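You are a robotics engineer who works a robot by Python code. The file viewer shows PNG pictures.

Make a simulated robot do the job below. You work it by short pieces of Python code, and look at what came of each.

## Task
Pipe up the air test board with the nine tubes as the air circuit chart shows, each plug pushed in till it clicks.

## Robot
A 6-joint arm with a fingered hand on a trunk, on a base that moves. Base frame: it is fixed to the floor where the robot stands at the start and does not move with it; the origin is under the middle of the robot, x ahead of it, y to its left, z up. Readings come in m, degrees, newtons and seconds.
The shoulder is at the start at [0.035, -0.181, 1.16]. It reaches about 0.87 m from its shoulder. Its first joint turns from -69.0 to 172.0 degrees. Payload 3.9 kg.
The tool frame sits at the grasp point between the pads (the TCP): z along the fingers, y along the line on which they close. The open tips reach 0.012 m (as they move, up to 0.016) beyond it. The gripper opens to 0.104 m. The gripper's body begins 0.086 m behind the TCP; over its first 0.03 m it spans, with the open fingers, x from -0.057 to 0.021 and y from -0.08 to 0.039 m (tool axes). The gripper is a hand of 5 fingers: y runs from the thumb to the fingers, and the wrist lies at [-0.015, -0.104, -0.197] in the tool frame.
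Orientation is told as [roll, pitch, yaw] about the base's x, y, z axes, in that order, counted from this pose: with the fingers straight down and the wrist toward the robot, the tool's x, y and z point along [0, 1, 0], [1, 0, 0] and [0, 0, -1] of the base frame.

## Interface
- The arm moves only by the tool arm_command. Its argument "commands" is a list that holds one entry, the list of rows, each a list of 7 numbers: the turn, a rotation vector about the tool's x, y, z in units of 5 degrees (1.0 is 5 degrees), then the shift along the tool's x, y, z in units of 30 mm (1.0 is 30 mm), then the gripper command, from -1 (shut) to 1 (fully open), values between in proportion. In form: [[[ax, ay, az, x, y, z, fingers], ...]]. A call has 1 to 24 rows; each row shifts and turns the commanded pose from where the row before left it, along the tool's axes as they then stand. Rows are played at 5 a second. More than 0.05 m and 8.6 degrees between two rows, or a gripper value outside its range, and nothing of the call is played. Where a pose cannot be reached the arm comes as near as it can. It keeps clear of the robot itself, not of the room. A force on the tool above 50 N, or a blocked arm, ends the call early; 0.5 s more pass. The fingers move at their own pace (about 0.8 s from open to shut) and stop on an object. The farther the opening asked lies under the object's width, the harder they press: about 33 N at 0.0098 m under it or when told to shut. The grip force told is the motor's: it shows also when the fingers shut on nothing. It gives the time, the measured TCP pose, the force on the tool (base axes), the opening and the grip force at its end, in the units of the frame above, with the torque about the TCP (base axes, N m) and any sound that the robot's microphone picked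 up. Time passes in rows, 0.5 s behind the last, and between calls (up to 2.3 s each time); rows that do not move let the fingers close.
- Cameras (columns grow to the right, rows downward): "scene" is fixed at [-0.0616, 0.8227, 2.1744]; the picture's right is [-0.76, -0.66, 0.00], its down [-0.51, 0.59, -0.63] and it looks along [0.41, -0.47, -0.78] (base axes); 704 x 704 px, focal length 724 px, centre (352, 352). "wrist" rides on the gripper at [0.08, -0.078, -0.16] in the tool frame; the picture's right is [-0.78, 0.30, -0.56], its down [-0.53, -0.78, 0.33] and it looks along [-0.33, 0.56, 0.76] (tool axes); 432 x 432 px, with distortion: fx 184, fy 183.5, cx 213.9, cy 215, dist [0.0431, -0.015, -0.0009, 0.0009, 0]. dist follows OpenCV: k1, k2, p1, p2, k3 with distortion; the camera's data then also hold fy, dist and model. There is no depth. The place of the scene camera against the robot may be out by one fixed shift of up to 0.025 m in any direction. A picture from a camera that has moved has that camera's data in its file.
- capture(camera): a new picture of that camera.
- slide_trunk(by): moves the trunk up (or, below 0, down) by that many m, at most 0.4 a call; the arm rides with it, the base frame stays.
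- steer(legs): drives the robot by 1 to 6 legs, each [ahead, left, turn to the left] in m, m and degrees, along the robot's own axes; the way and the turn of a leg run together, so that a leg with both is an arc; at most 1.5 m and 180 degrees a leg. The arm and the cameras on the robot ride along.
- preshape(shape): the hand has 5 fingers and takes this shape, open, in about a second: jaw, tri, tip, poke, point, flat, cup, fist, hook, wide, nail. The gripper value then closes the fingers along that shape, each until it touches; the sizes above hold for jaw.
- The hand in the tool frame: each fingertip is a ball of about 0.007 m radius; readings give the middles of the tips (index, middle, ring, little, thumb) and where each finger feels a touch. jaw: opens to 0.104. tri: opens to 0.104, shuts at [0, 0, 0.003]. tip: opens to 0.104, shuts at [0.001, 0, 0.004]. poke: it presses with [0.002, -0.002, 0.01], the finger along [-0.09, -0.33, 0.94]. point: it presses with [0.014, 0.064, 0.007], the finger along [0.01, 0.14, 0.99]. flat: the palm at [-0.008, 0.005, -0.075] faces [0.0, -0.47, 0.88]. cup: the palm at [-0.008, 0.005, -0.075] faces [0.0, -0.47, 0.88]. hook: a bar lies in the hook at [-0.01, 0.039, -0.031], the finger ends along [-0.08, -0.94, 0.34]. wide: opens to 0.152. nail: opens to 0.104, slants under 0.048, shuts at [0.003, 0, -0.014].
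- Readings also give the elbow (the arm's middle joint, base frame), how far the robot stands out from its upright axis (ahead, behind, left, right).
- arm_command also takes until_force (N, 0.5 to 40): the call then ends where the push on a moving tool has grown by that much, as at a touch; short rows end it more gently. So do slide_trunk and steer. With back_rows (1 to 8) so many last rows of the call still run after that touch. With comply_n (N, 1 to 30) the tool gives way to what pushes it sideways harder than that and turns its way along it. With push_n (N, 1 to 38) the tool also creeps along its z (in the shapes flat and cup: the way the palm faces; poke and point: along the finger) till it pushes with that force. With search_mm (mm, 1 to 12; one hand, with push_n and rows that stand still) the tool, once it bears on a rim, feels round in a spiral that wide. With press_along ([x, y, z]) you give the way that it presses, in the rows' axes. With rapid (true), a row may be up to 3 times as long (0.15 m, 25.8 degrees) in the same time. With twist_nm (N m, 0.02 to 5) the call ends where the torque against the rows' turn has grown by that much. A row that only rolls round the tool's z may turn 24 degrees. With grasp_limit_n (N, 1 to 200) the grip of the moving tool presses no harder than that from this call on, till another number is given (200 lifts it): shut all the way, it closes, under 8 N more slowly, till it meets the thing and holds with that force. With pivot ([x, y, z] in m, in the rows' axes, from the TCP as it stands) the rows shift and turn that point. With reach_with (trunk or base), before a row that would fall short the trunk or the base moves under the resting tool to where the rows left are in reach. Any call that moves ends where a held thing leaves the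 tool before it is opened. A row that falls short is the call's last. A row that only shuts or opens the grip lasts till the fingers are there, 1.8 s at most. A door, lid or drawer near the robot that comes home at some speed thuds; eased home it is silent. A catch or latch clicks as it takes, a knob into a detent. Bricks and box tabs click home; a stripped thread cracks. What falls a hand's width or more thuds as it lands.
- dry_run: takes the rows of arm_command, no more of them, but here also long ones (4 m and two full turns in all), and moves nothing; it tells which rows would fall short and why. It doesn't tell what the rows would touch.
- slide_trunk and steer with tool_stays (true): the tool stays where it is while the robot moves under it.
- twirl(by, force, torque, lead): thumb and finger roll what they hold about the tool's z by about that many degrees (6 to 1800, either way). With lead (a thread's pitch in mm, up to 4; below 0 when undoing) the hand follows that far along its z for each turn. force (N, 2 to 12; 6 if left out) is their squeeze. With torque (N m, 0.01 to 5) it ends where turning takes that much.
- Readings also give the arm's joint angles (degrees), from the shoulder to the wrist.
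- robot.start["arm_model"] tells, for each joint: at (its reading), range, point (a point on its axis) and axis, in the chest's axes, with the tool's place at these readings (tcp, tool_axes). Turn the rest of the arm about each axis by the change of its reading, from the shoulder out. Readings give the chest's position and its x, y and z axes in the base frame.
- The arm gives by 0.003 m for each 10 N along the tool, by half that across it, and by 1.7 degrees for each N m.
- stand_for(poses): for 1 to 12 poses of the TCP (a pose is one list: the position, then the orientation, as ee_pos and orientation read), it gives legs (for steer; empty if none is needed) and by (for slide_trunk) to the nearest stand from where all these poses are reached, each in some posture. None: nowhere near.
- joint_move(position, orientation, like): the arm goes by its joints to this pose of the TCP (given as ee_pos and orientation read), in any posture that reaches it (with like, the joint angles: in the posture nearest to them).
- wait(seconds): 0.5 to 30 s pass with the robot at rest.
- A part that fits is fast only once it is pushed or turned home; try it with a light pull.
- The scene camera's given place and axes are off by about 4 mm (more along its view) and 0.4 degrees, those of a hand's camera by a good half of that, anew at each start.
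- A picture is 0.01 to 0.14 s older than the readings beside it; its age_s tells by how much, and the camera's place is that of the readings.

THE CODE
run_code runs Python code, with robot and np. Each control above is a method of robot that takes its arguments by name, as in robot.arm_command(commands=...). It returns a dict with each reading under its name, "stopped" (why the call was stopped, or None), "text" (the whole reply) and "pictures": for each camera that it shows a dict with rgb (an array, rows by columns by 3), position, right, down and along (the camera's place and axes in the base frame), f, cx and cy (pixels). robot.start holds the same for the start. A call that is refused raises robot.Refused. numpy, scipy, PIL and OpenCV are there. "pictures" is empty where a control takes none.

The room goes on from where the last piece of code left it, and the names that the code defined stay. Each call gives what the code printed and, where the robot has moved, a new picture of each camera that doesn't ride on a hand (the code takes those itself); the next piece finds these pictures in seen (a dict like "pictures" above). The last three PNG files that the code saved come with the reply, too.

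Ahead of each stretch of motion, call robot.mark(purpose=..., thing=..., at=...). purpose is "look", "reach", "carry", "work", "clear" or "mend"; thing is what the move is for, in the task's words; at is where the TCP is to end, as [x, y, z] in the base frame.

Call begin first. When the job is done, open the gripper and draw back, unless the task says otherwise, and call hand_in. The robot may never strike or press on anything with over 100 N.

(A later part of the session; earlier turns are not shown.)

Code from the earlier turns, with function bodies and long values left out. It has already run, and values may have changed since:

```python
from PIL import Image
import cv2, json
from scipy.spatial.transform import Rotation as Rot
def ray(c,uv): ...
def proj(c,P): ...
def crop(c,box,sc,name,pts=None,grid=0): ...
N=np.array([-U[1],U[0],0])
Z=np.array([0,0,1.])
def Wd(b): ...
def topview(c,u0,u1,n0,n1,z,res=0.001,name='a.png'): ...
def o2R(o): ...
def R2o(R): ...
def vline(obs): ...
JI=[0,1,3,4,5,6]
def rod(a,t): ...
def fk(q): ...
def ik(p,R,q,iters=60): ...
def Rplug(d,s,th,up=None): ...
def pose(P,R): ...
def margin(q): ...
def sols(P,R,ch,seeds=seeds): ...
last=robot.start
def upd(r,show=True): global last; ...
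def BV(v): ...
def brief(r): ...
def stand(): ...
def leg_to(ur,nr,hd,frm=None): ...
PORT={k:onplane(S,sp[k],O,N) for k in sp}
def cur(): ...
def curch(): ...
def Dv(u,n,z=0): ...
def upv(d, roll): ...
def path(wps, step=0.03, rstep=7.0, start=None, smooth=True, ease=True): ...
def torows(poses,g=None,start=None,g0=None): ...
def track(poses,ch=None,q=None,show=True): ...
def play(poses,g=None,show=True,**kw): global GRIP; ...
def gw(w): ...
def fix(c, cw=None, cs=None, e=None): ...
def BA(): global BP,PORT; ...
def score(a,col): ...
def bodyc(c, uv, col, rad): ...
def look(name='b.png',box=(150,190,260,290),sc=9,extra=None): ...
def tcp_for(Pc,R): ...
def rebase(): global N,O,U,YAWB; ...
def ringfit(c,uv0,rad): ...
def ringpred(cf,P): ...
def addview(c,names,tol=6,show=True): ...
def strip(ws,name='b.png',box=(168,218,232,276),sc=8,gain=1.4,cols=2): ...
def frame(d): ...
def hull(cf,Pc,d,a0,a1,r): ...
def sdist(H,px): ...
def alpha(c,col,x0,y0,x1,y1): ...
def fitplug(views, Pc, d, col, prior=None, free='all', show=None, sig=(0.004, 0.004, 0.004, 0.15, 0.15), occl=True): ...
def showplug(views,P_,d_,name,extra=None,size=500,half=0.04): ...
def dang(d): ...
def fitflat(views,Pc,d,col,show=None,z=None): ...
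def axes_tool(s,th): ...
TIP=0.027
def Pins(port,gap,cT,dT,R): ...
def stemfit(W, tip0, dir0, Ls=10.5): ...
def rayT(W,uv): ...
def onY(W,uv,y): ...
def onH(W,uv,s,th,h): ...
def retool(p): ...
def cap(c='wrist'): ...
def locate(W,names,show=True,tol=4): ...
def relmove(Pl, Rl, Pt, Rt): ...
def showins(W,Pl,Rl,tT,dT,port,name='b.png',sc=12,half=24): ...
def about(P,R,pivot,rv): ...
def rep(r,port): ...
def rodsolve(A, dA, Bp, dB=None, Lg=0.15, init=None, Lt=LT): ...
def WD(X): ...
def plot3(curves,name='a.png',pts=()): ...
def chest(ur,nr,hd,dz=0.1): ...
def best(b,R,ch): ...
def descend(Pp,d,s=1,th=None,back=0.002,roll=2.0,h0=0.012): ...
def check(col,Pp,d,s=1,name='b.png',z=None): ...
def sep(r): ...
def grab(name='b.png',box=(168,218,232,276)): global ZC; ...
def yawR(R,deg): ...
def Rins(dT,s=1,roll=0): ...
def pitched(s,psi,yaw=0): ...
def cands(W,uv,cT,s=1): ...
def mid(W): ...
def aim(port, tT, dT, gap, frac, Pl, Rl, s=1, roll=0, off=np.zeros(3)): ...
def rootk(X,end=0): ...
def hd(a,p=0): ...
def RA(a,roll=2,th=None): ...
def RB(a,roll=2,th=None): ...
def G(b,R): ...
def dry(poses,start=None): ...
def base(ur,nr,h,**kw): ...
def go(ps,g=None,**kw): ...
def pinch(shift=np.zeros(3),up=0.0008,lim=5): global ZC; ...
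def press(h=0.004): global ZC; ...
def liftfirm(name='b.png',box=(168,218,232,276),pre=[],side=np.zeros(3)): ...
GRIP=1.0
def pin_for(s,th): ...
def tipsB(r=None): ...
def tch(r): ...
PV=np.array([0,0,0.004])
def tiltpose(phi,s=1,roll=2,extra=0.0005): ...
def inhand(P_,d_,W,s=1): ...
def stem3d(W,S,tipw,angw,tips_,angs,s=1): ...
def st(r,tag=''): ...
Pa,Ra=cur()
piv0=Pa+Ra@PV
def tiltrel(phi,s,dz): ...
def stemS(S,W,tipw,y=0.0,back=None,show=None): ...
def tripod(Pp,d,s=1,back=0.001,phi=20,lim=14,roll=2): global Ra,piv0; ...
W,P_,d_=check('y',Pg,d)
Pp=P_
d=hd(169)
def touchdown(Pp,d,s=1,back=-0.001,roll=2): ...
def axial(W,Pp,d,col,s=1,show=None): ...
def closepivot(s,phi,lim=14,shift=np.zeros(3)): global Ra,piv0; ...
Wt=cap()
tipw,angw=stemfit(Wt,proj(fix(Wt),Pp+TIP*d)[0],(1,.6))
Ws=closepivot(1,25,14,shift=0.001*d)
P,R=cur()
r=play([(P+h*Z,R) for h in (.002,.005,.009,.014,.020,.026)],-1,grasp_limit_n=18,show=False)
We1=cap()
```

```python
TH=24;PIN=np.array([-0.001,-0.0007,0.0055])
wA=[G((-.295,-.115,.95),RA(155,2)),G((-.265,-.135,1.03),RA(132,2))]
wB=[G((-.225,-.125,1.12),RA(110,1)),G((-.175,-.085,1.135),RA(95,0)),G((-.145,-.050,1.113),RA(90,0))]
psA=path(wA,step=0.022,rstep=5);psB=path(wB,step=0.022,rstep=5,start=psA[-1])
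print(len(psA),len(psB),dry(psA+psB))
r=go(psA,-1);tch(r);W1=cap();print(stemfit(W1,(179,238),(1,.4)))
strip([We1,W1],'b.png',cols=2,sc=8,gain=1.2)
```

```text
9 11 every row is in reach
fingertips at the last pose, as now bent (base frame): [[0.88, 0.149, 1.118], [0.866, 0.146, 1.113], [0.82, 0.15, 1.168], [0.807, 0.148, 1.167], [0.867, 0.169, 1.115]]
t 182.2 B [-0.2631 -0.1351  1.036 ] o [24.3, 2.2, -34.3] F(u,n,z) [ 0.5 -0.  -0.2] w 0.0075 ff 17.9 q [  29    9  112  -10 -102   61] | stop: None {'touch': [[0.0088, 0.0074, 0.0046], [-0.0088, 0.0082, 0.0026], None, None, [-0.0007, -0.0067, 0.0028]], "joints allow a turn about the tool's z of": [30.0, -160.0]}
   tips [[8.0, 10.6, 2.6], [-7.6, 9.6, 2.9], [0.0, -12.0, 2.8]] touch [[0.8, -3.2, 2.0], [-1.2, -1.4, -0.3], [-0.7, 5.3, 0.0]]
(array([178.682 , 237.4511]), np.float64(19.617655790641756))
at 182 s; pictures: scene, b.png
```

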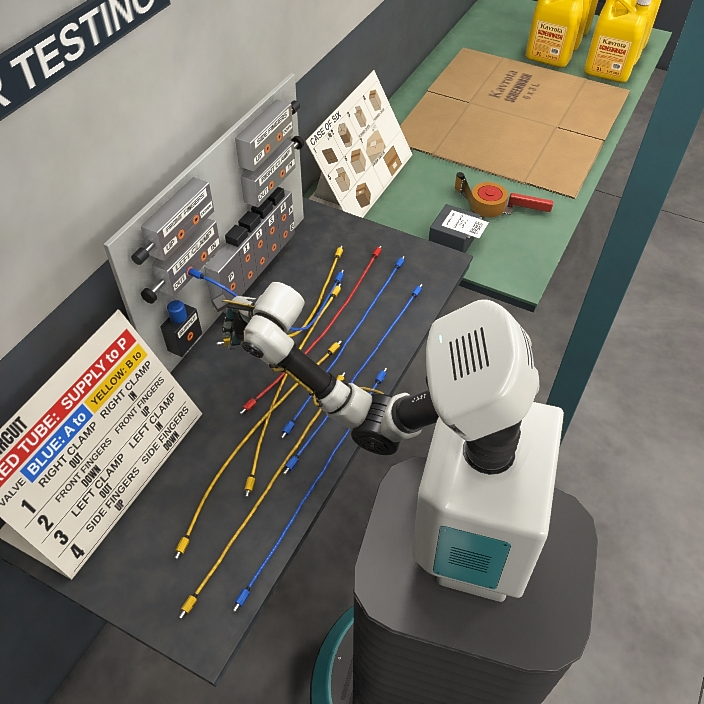

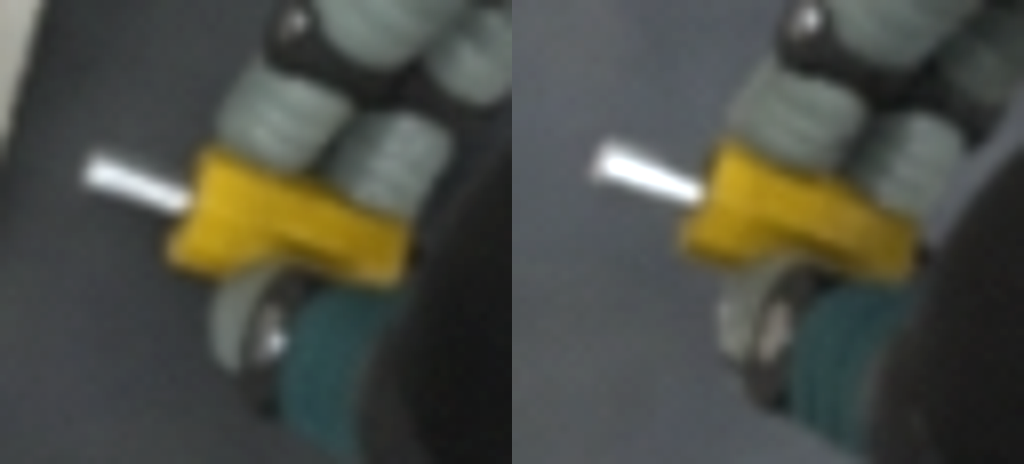

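```python
def qtrack(ps):
    c=np.array(last['chest position']);Rc=np.array(last['chest axes']).T;q=np.array(last['joint angles'],float);out=[]
    for P,R in ps:
        q,e=ik(Rc.T@(P-c),Rc.T@R,q);out.append((np.round(q[JI]).astype(int).tolist(),round(e*1000,1),int(margin(q))))
    return out
psB=path(wB,step=0.022,rstep=5)
tr=qtrack(psB);print(tr[::3],tr[-1])
assert max(t[1] for t in tr)<1
r=go(psB,-1);tch(r);W2=cap();S2=cap('scene');tipw,angw=stemfit(W2,(179,238),(1,.4));print(tipw,angw)
strip([W1,W2],'b.png',cols=2,sc=8,gain=1.2)
Image.fromarray(W2['rgb']).resize((1296,1296),Image.BICUBIC).save('a.png')
```

```text
[([31, 10, 111, -11, -103, 62], np.float64(0.0), 11), ([41, 8, 106, -23, -111, 66], np.float64(0.0), 3), ([49, 10, 93, -30, -112, 74], np.float64(0.0), 3), ([54, 13, 76, -31, -105, 84], np.float64(0.0), 9)] ([55, 13, 73, -31, -104, 86], np.float64(0.0), 11)
t 185.4 B [-0.1457 -0.0525  1.1167] o [24.0, -0.4, -76.4] F(u,n,z) [ 0.1 -0.  -0.5] w 0.0074 ff 17.9 q [  55   13   74  -32 -104   85] | stop: None {'touch': [[0.008, 0.0072, 0.0043], [-0.0081, 0.0075, 0.0035], None, None, [0.0017, -0.0072, 0.0036]], "joints allow a turn about the tool's z of": [30.0, -210.0]}
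   tips [[9.2, 10.9, 3.3], [-7.6, 9.6, 2.9], [1.7, -11.4, 3.2]] touch [[-1.2, -3.7, 1.0], [-0.5, -2.1, 0.6], [0.0, 4.2, 0.4]]
[179.3722 235.9923] 21.829731910921705
at 185 s; pictures: scene, b.png, a.png
```

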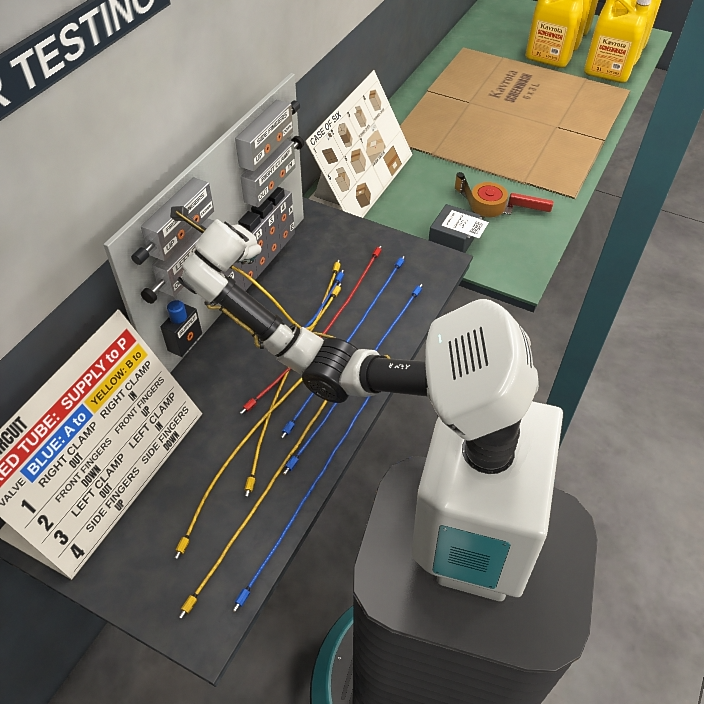

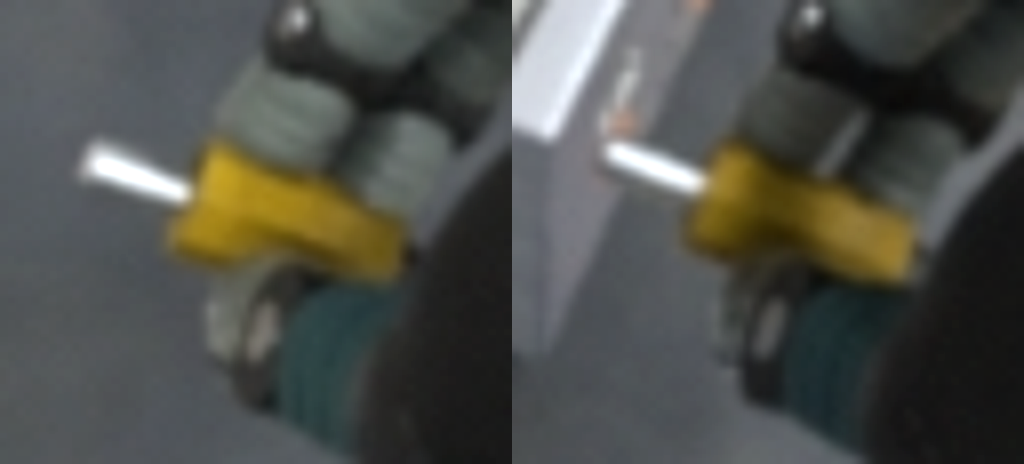

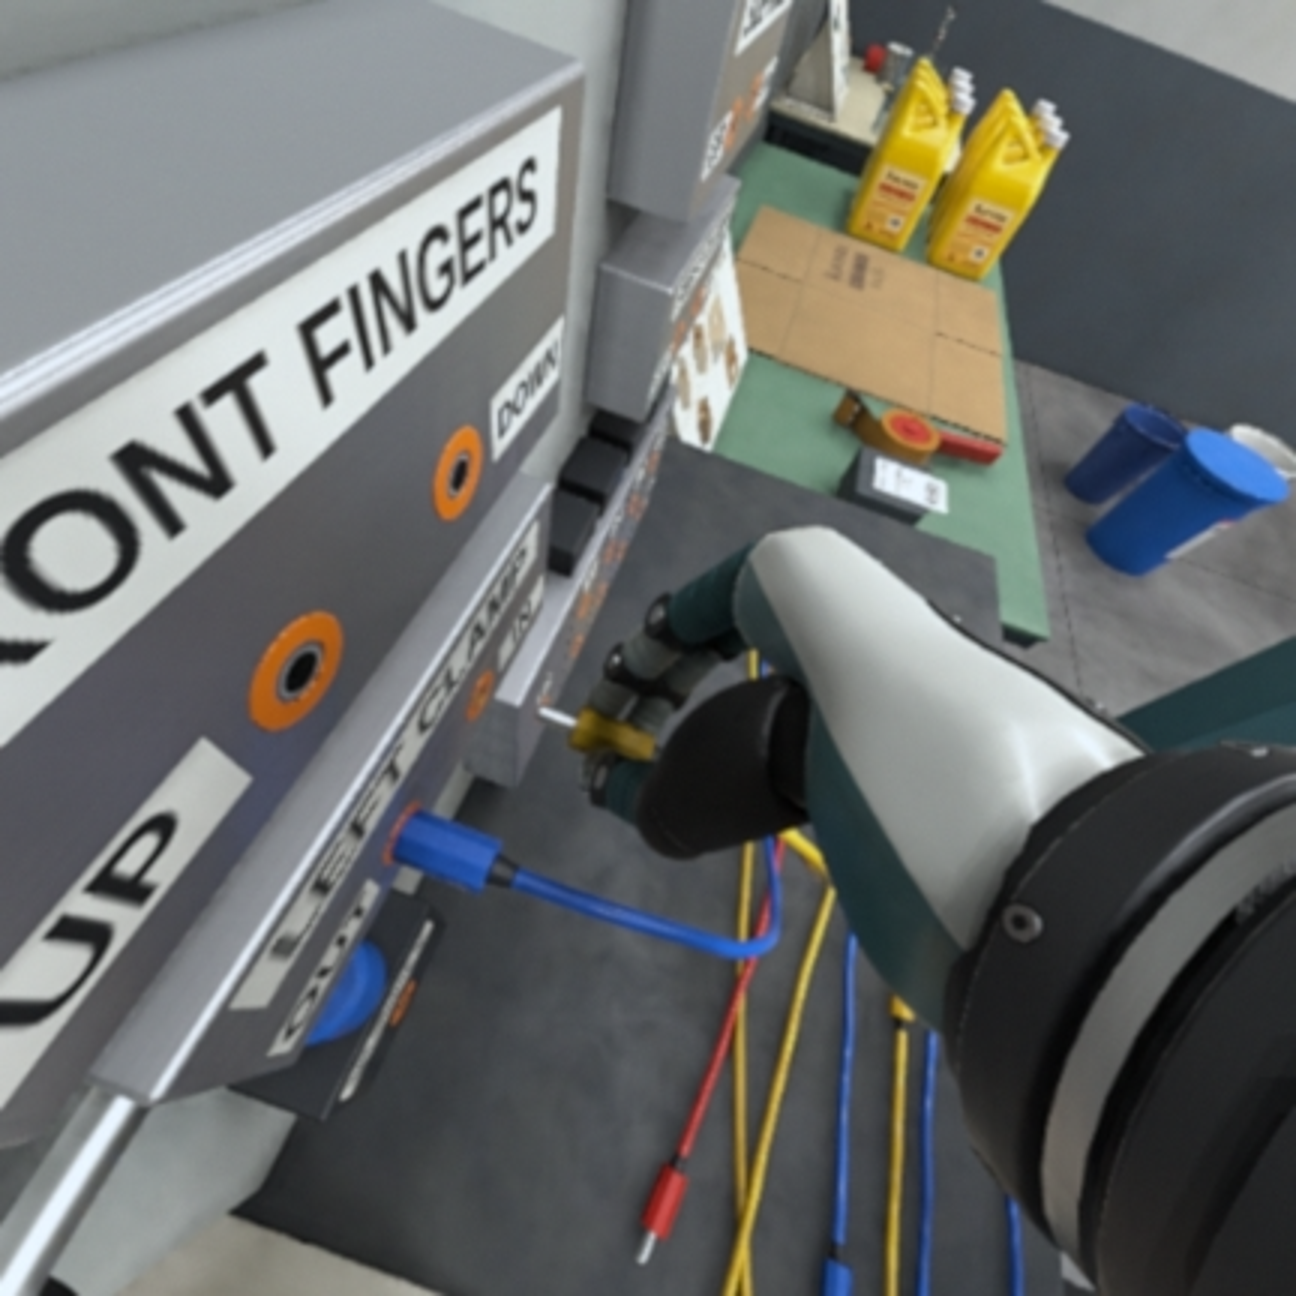

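```python
Pl,Rl=locate(W2,['FF_UP','FF_DOWN','LC_IN'])
def pxT(W,p): return proj(fix(W),W['tcp']+np.atleast_2d(p)@W['R'].T)
def dirT(th,yaw,s=1): th,yaw=np.radians(th),np.radians(yaw);return np.array([s*np.cos(th)*np.cos(yaw),np.sin(yaw),np.sin(th)*np.cos(yaw)])
for w in (Ws[0],Ws[1],We1,W1,W2):
    t,a=stemfit(w,(179,237) if w is not Ws[0] else (181.5,234),(1,.45))
    print(np.round(t,1),round(a,1))
    for y in (-.002,0,.002):
        T=onY(w,t,y);print('     y',y,np.round(T*1000,1),'theta about(0,5.5): %.1f L %.1f'%(np.degrees(np.arctan2(T[2]-.0055,T[0]+.0005)),1000*np.hypot(T[2]-.0055,T[0]+.0005)))
ims=[np.clip(cv2.resize(w['rgb'][222:268,165:225],None,fx=11,fy=11,interpolation=cv2.INTER_LANCZOS4)*g,0,255).astype(np.uint8) for w,g in ((Ws[1],1.2),(We1,1.2),(W1,1.2),(W2,1.6))]
Image.fromarray(np.vstack([np.hstack(ims[:2]),np.hstack(ims[2:])])).save('b.png')
```

```text
FF_UP ([-0.03, 2.25], np.float64(1.13)); FF_DOWN ([0.75, 1.45], np.float64(1.15)); LC_IN ([0.47, 0.97], np.float64(1.42)); 
loc-read [0.0007 0.0013 0.0006] rms px 0.16
[181.6 234.2] 32.3
     y -0.002 [27.2 -2.   4.1] theta about(0,5.5): -2.8 L 27.8
     y 0 [26.   0.   8.3] theta about(0,5.5): 6.1 L 26.7
     y 0.002 [24.8  2.  12.6] theta about(0,5.5): 15.6 L 26.2
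[178.7 237.1] 23.7
     y -0.002 [26.  -2.  13.5] theta about(0,5.5): 16.8 L 27.7
     y 0 [24.7  0.  18. ] theta about(0,5.5): 26.3 L 28.1
     y 0.002 [23.5  2.  22.4] theta about(0,5.5): 35.3 L 29.3
[178.6 238.4] 19.8
     y -0.002 [24.6 -2.  16.6] theta about(0,5.5): 23.8 L 27.5
     y 0 [23.3  0.  21.2] theta about(0,5.5): 33.3 L 28.5
     y 0.002 [22.   2.  25.7] theta about(0,5.5): 41.9 L 30.3
[178.7 237.5] 19.6
     y -0.002 [25.6 -2.  14.4] theta about(0,5.5): 18.7 L 27.6
     y 0 [24.4  0.  18.8] theta about(0,5.5): 28.2 L 28.2
     y 0.002 [23.1  2.  23.3] theta about(0,5.5): 37.1 L 29.6
[179.4 236. ] 21.8
     y -0.002 [26.7 -2.  10.4] theta about(0,5.5): 10.2 L 27.6
     y 0 [25.4  0.  14.8] theta about(0,5.5): 19.7 L 27.5
     y 0.002 [24.2  2.  19.2] theta about(0,5.5): 29.0 L 28.2
at 185 s; pictures: b.png
```

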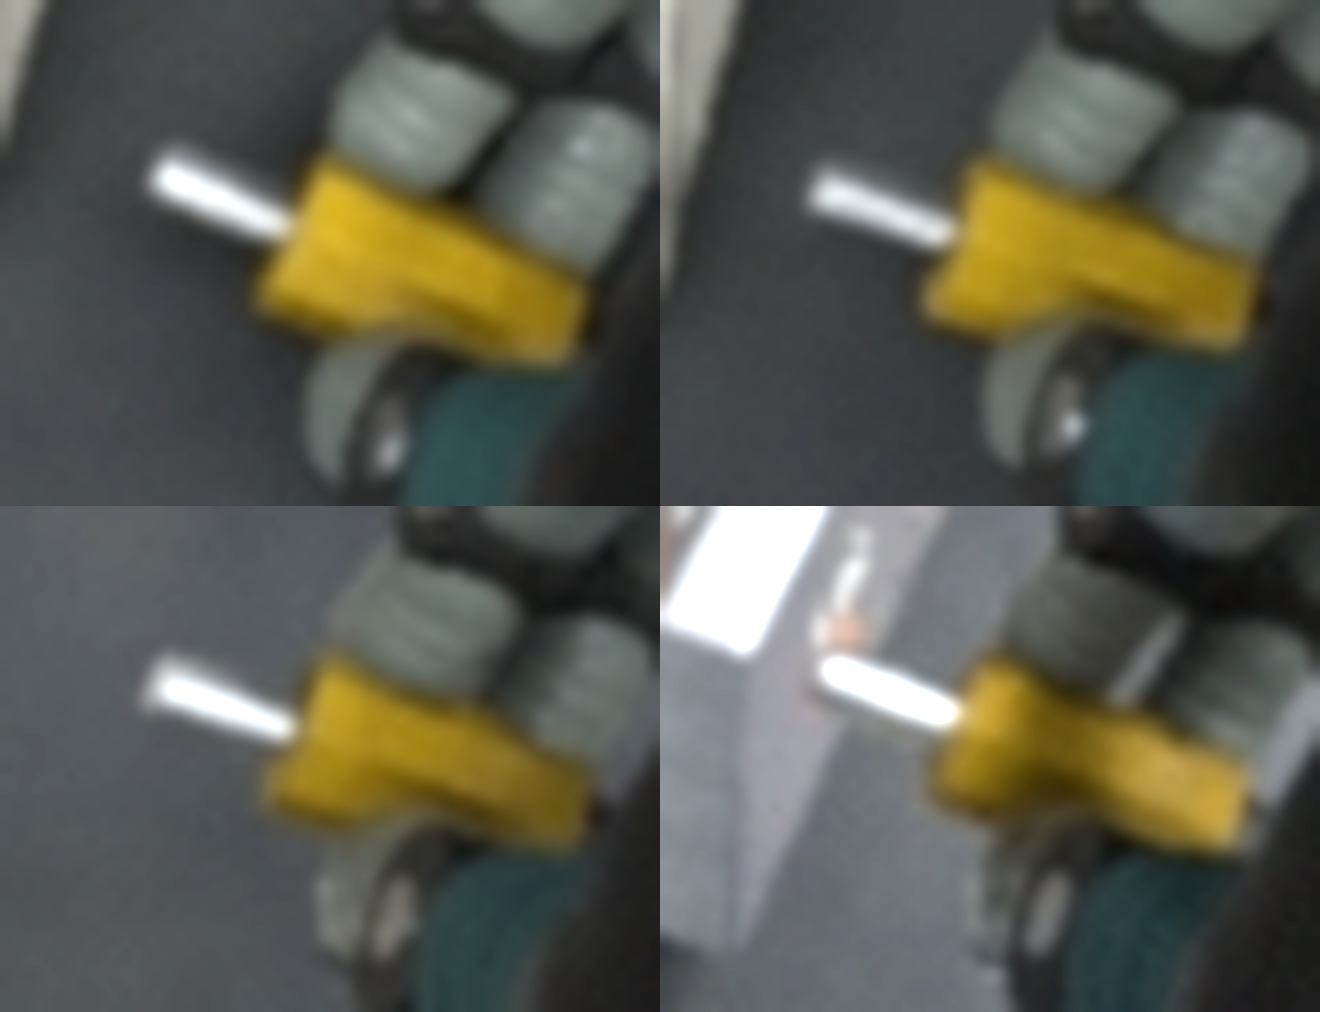

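```python
robot.mark(purpose='carry',thing='yellow tube plug to LEFT CLAMP IN',at=(PORT['LC_IN']-0.033*N).tolist())
tT=onY(W2,tipw,-0.0003);dT=dirT(19.5,0)
Pt,Rt=aim('LC_IN',tT,dT,0.005,0.8,Pl,Rl)
r=go(path([(Pt,Rt)],step=0.008,rstep=3,ease=False),-1,until_force=3);tch(r)
W3=cap();Pl,Rl=locate(W3,['FF_UP','FF_DOWN']);tipw,angw=stemfit(W3,tipw,(1,.4));print(tipw,angw)
tT=onY(W3,tipw,-0.0003);print(tT,'tip-port',BV(Pl+Rl@tT-PORT['LC_IN']))
showins(W3,Pl,Rl,tT,dT,'LC_IN')
```

```text
t 186.7 B [-0.1468 -0.0348  1.114 ] o [20.2, -0.1, -76.3] F(u,n,z) [-1.1  0.3  0.6] w 0.0078 ff 18.0 q [  60   12   64  -33 -103   85] | stop: None {'touch': [[0.0082, 0.0072, 0.0033], [-0.0093, 0.0074, 0.0025], None, None, [0.0004, -0.0068, 0.0029]], "joints allow a turn about the tool's z of": [40.0, -180.0]}
   tips [[8.5, 12.0, 4.0], [-10.5, 9.0, 2.8], [0.2, -12.1, 2.8]] touch [[-0.3, -4.8, -0.7], [1.2, -1.6, -0.3], [0.2, 5.3, 0.1]]
FF_UP ([3.12, 3.38], np.float64(1.05)); FF_DOWN ([2.31, 3.35], np.float64(1.11)); 
loc-read [-0.0003 -0.0003 -0.0002] rms px None
[180.4927 235.8841] 22.40725430653023
[ 0.0251 -0.0003  0.0125] tip-port [-0.0019 -0.0072  0.0015]
at 187 s; pictures: scene, b.png
```

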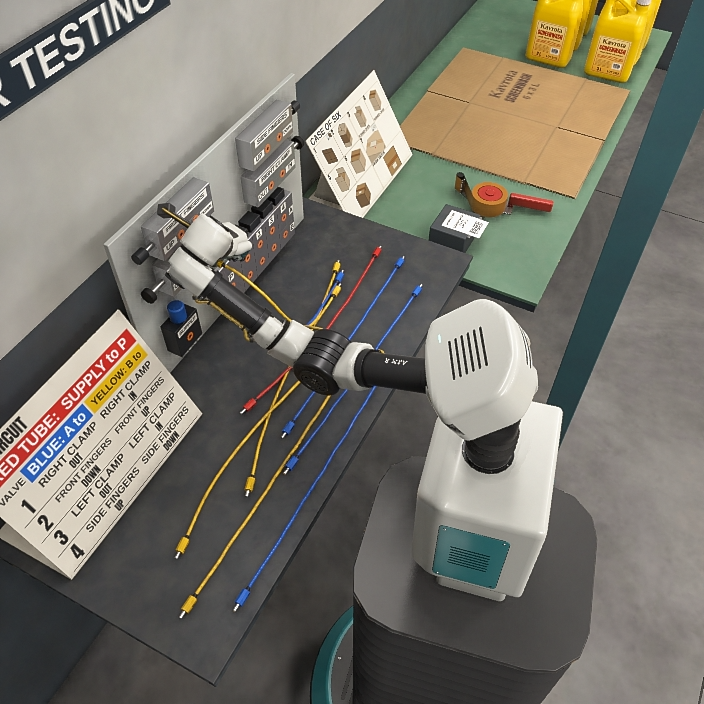

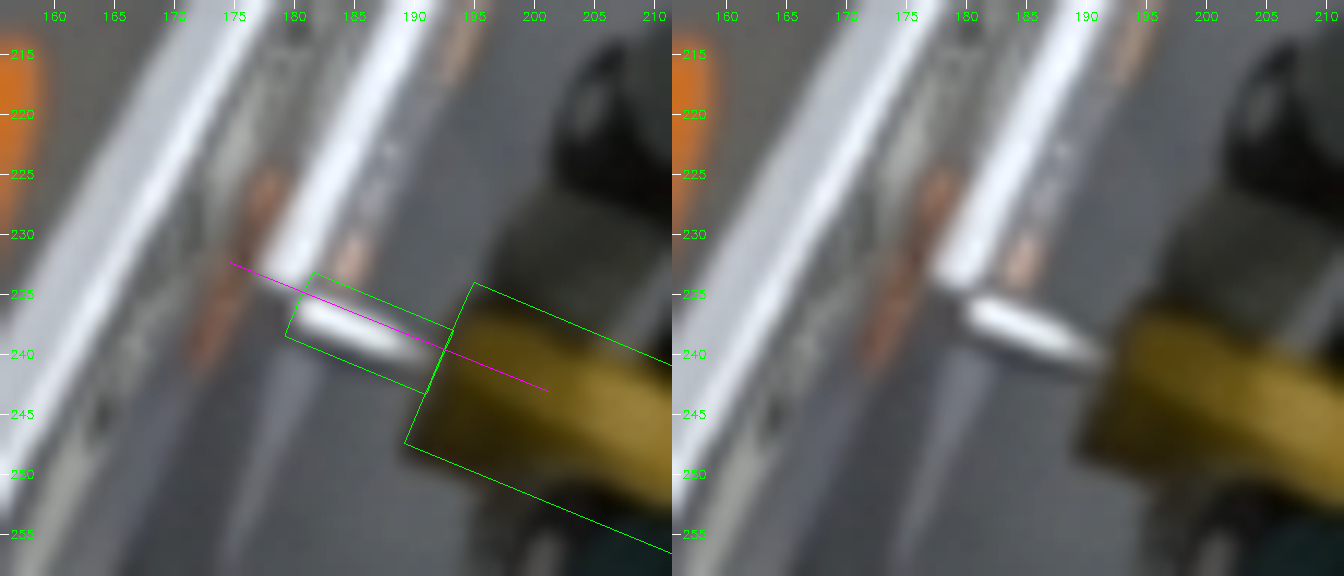

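```python
def portfix(W,port,px,Pl,Rl):
    # shift the located pose across the view ray so that the port falls on its seen pixel
    e=np.r_[Pl-W['tcp'],Rot.from_matrix(Rl@W['R'].T).as_rotvec()];o,dr=ray(fix(W,e=e),px)
    v=PORT[port]-o;return Pl+(v-dr*(v@dr))
Pl2=portfix(W3,'LC_IN',(175.3,233.3),Pl,Rl);tT=onY(W3,(180.0,236.8),-0.0003)
print(BV(Pl2-Pl),tT,'tip-port',BV(Pl2+Rl@tT-PORT['LC_IN']))
robot.mark(purpose='work',thing='yellow tube plug into LEFT CLAMP IN',at=(PORT['LC_IN']-0.015*N).tolist())
def advance(port,tT,Pl,Rl,gap0=0.003,depth=0.005,f=2.5,dT=None,frac=0,step=0.002,off=np.zeros(3)):
    dT=Rl.T@N if dT is None else dT
    Pt,Rt=aim(port,tT,dT+1e-6,gap0,frac,Pl,Rl,off=off)
    ps=path([(Pt,Rt)],step=0.006,rstep=3,ease=False)+[(Pt+N*x,Rt) for x in np.arange(step,gap0+depth+1e-6,step)]
    Pa,Ra_=cur();r=play(ps,-1,until_force=f,show=False);st(r,'adv');P,R=cur()
    Pl2=Pl+(P-Pa);Rl2=R@Ra_.T@Rl;print('   tip-port',BV(Pl2+Rl2@tT-PORT[port]),'M',np.round(BV(r['moment']),2));return Pl2,Rl2
Pl,Rl=advance('LC_IN',tT,Pl2,Rl)
W4=cap();showins(W4,Pl,Rl,tT,dT,'LC_IN')
```

```text
[0.0005 0.0011 0.0004] [ 0.0244 -0.0003  0.0151] tip-port [-0.0013 -0.0059 -0.0007]
adv z 1.1151 w 7.2 ff 17.8 F [ 0.3 -0.6 -1.1] stopped in row 5: the force on the tool changed by 
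   tips [[8.2, 10.9, 4.1], [-10.5, 9.0, 2.8], [-1.4, -12.1, 3.5]] touch [[-1.0, -4.1, -0.2], [0.2, -0.6, 0.6], [-0.2, 4.8, -1.4]]
   tip-port [0.0017 0.0005 0.0004] M [-0.05  0.02 -0.01]
at 188 s; pictures: scene, b.png
```

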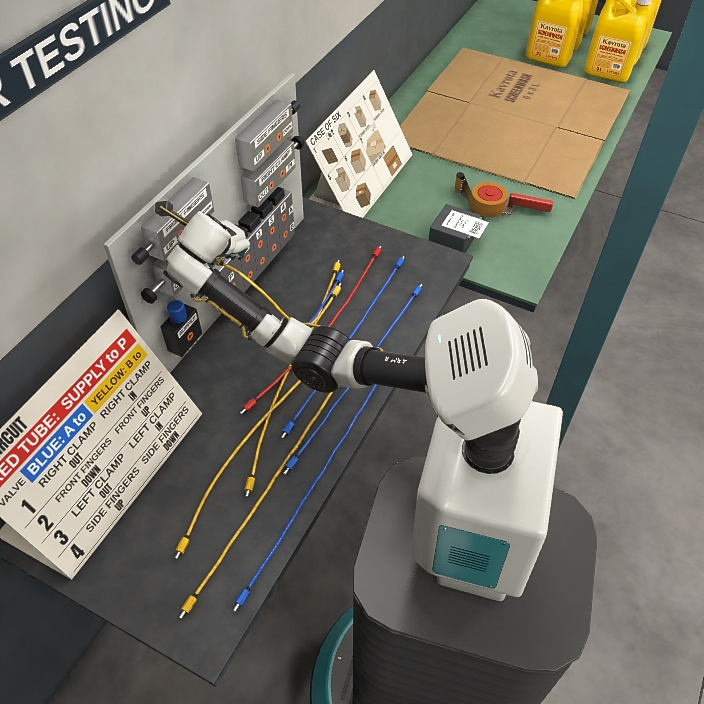

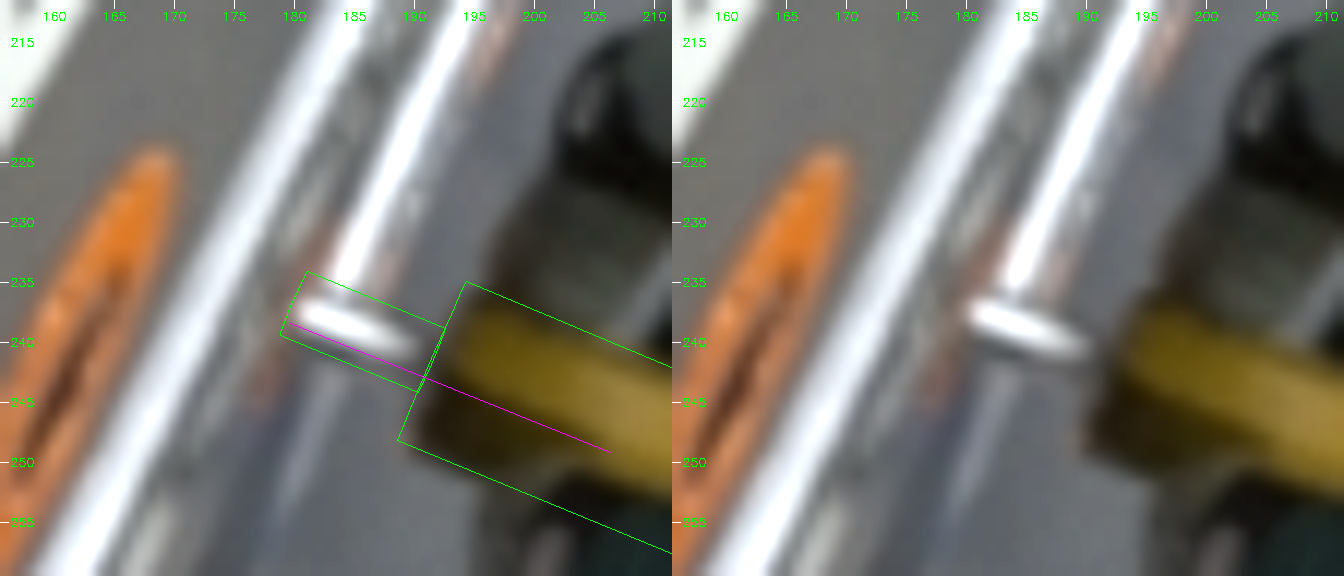

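```python
def push(dist,f,tT,Pl,Rl,port,step=0.002,off=np.zeros(3),rot=None):
    Pa,Ra_=cur();n=int(np.ceil(dist/step));ps=[]
    for i in range(1,n+1):
        k=min(1,i/2);P,R=Pa+N*dist*i/n+off*k,Ra_
        if rot is not None: P,R=about(P,R,P+R@PV,np.array(rot)*k)
        ps.append((P,R))
    r=play(ps,-1,until_force=f,show=False);st(r,'push');P,R=cur()
    Pl2=Pl+(P-Pa);Rl2=R@Ra_.T@Rl;print('   tip-port',BV(Pl2+Rl2@tT-PORT[port]),'M',np.round(BV(r['moment']),2));return Pl2,Rl2
Pl,Rl=push(0.008,5,tT,Pl,Rl,'LC_IN')
W5=cap();showins(W5,Pl,Rl,tT,dT,'LC_IN')
```

```text
push z 1.1148 w 7.8 ff 17.6 F [ 0.7  0.2 -1.2] stopped in row 4: the force on the tool changed by 
   tips [[8.3, 11.4, 4.4], [-10.3, 9.1, 3.3], [-1.4, -12.1, 3.5]] touch [[-0.9, -4.9, -0.4], [-0.4, -0.9, -0.3], [0.2, 4.1, -0.5]]
   tip-port [0.0012 0.0063 0.0001] M [ 0.01 -0.   -0.03]
at 190 s; pictures: scene, b.png
```

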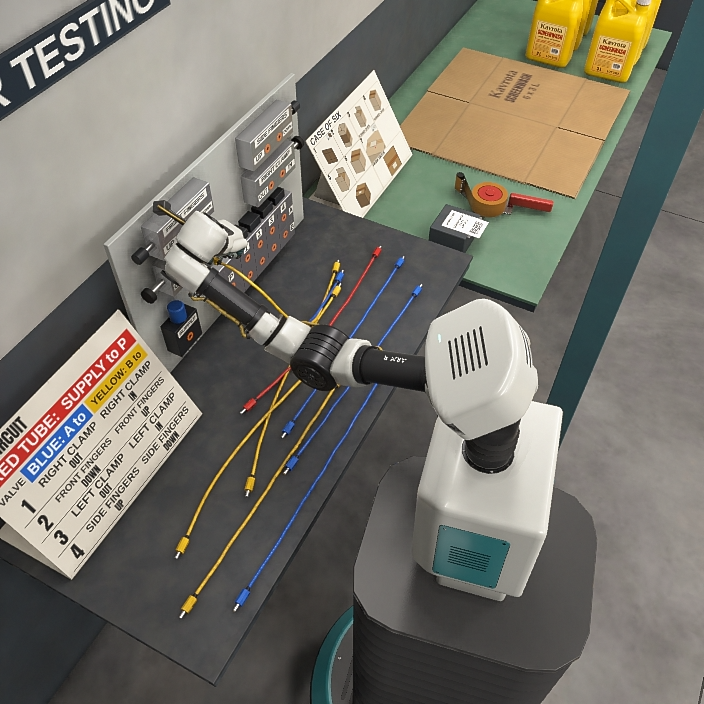

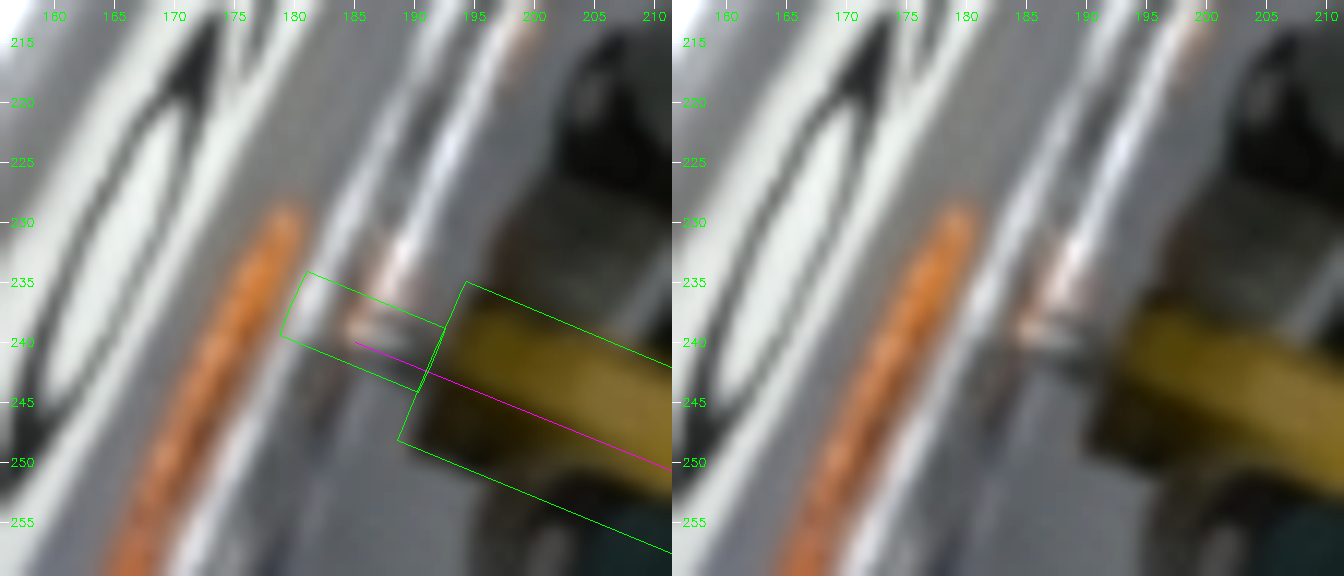

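```python
def home(port,f=15,n=6,**kw):
    P,R=cur()
    r=play([(P,R)]*n,-1,push_n=f,press_along=(R.T@N).tolist(),show=False,**kw);st(r,'home')
    print('   tcp-port',BV(np.array(r['ee_pos'])-PORT[port]),'M',np.round(BV(r['moment']),2),'t',r['clock'],'heard',r.get('heard'));return r
r=home('LC_IN')
W6=cap();crop(W6,(150,200,250,290),9,'b.png')
```

```text
home z 1.1175 w 7.9 ff 18.3 F [ 1.5 -9.9  0.7]  
   tips [[6.8, 11.1, 4.3], [-10.3, 9.1, 3.3], [-3.2, -11.9, 2.8]] touch [[-0.6, -4.1, 1.4], [0.3, -1.1, 0.0], [0.8, 4.7, 0.7]]
   tcp-port [ 0.0009 -0.019   0.0083] M [ 0.   -0.03 -0.08] t 191.5 heard None
at 192 s; pictures: scene, b.png
```

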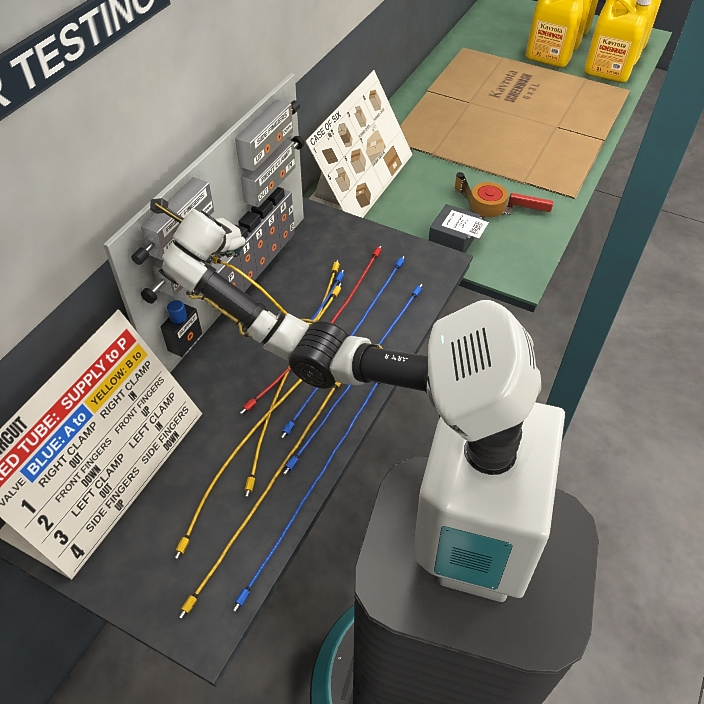

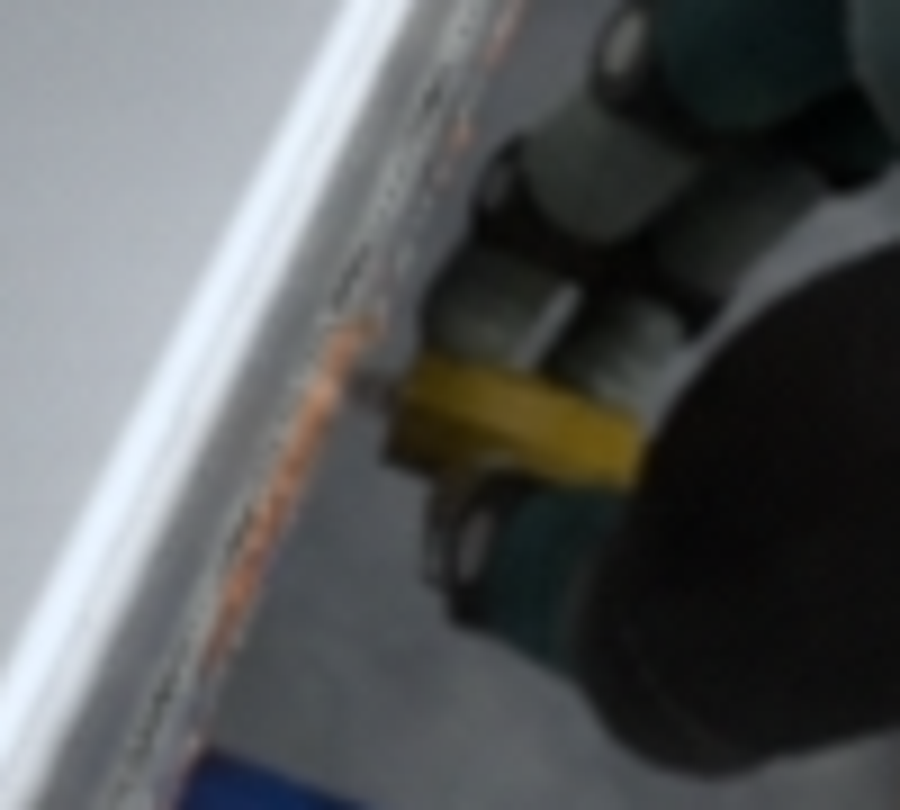

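```python
P,R=cur();P2,R2=about(P-0.0025*Z,R,P+R@PV-0.0025*Z,np.array([0,0,-3.]))
r=play([(P2,R2)]*7,-1,push_n=20,press_along=(R.T@N).tolist(),show=False);st(r,'home')
print('   tcp-port',BV(np.array(r['ee_pos'])-PORT['LC_IN']),'M',np.round(BV(r['moment']),2),'t',r['clock'],'heard',r.get('heard'))
W6=cap();crop(W6,(150,200,250,290),9,'b.png')
```

```text
home z 1.1175 w 6.8 ff 17.9 F [ -0.5 -17.2   3.7]  
   tips [[8.7, 8.2, 2.7], [-9.3, 9.1, 3.7], [-3.2, -11.9, 2.8]] touch [[-1.1, -2.2, 3.0], [0.2, -1.1, -0.3], [0.2, 4.9, 0.5]]
   tcp-port [ 0.0004 -0.0155  0.0083] M [-0.01  0.02 -0.08] t 193.9 heard None
at 194 s; pictures: scene, b.png
```

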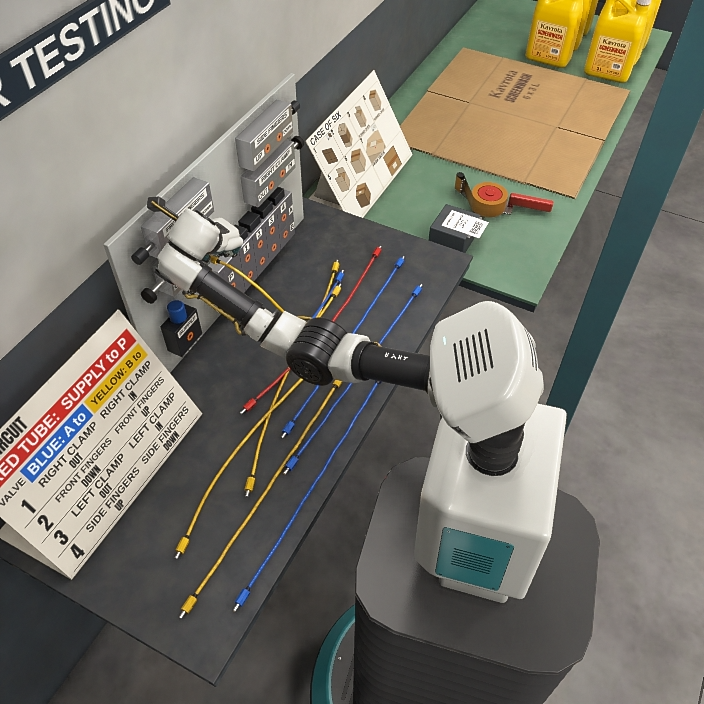

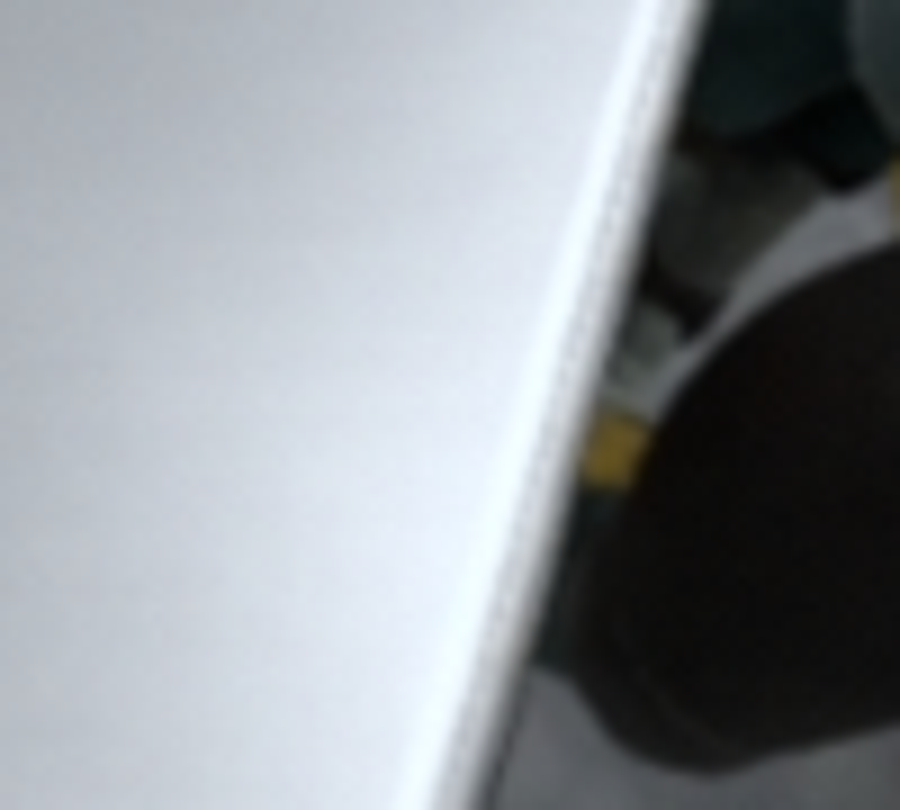

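```python
P,R=cur()
r=play([(P-0.006*N,R),(P-0.010*N,R),(P-0.019*N-0.002*Z,R)],[-1,gw(0.020),gw(0.020)],show=False);st(r,'back')
print('   tcp-port',BV(np.array(r['ee_pos'])-PORT['LC_IN']),r['orientation'])
W7=cap();crop(W7,(150,200,250,290),9,'b.png',grid=10)
Pl,Rl=locate(W7,['FF_UP','FF_DOWN'],tol=6)
showins(W7,Pl,Rl,Rl.T@(PORT['LC_IN']+0.007*N-Pl),Rl.T@N,'LC_IN',name='a.png',half=30,sc=9)
```

```text
back z 1.1111 w 20.5 ff 0.0 F [ 0.4 -0.2 -0.3]  
   tips [[7.6, 17.3, 4.1], [-8.6, 17.0, 3.7], [-1.0, -17.7, 3.0]] touch [None, None, None]
   tcp-port [ 0.0009 -0.0268  0.0019] [20.2, -0.3, -79.2]
FF_UP ([2.34, -3.35], np.float64(1.21)); FF_DOWN ([1.82, -2.25], np.float64(1.66)); 
loc-read [-0.0003  0.0007 -0.0011] rms px 0.08
at 196 s; pictures: scene, b.png, a.png
```

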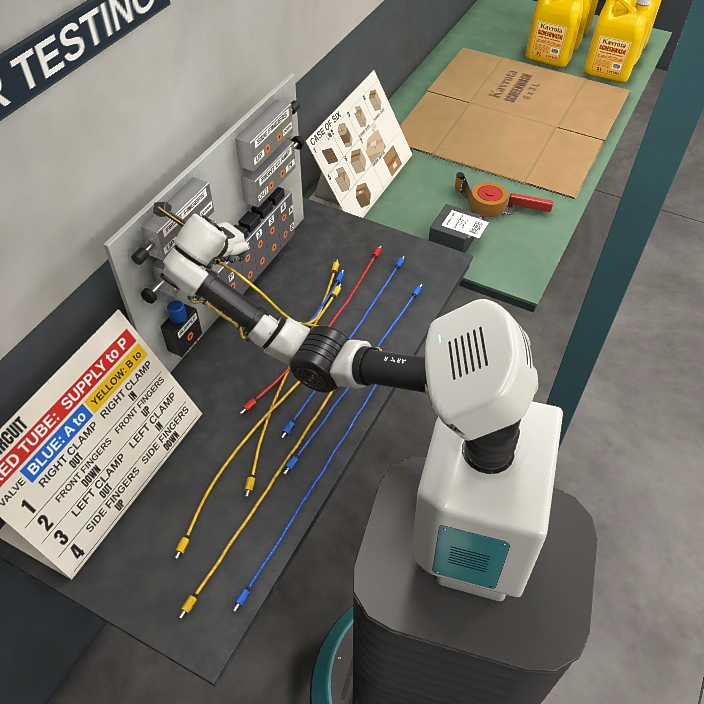

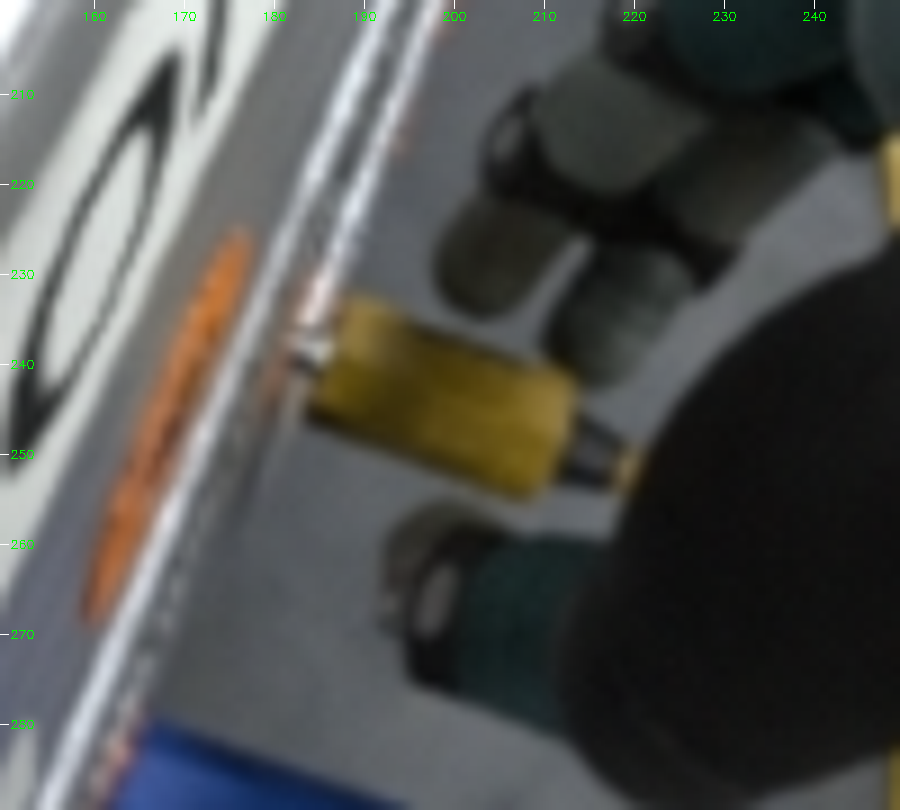

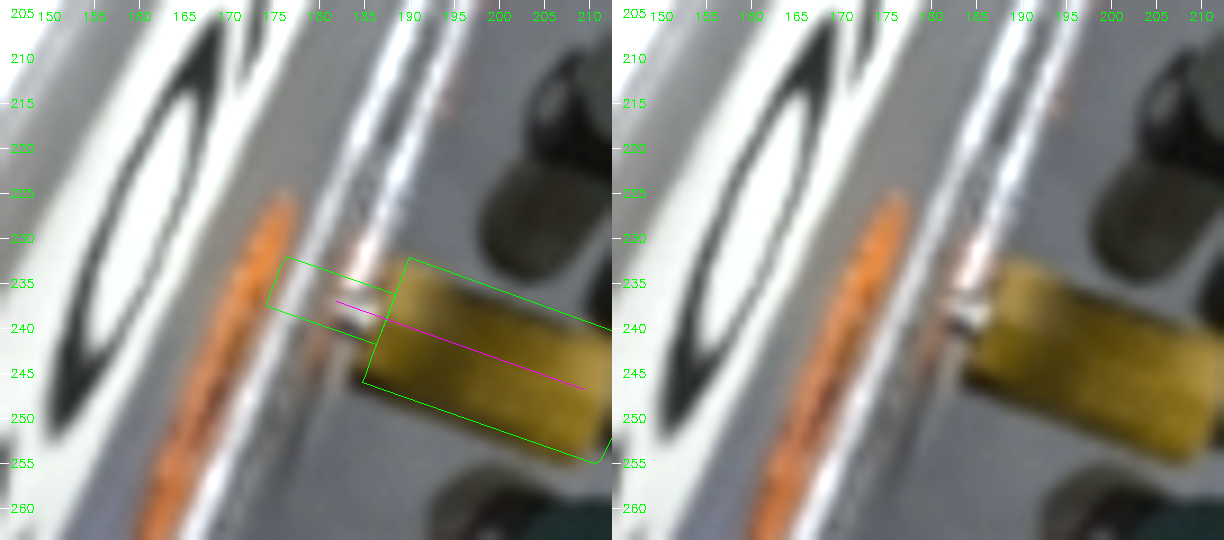

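```python
P,R=cur();P2=P+0.0015*Z+0.001*N
r=play([(P2,R)]*2,[GRIP,-1],grasp_limit_n=30,show=False);st(r,'close')
r=home('LC_IN',f=20,n=6)
W6=cap();crop(W6,(150,200,250,290),9,'b.png')
```

```text
close z 1.1124 w 9.8 ff 29.8 F [-0.8 -0.6 -0.3]  
   tips [[8.0, 10.5, 3.2], [-9.9, 10.2, 3.9], [0.0, -14.2, 2.9]] touch [[1.1, -5.1, 0.7], [1.7, -4.9, -1.2], [-0.5, 5.0, 0.0]]
home z 1.1118 w 3.8 ff 29.9 F [  0.3 -20.7  -0.3]  
   tips [[10.0, 9.3, 4.4], [-9.9, 6.7, 2.9], [-0.3, -13.0, 3.0]] touch [[-1.2, -4.2, -0.4], [3.1, -2.1, -0.4], [0.8, 3.8, 0.7]]
   tcp-port [ 0.0039 -0.0258  0.0026] M [-0.03 -0.02 -0.21] t 198.6 heard None
at 199 s; pictures: scene, b.png
```

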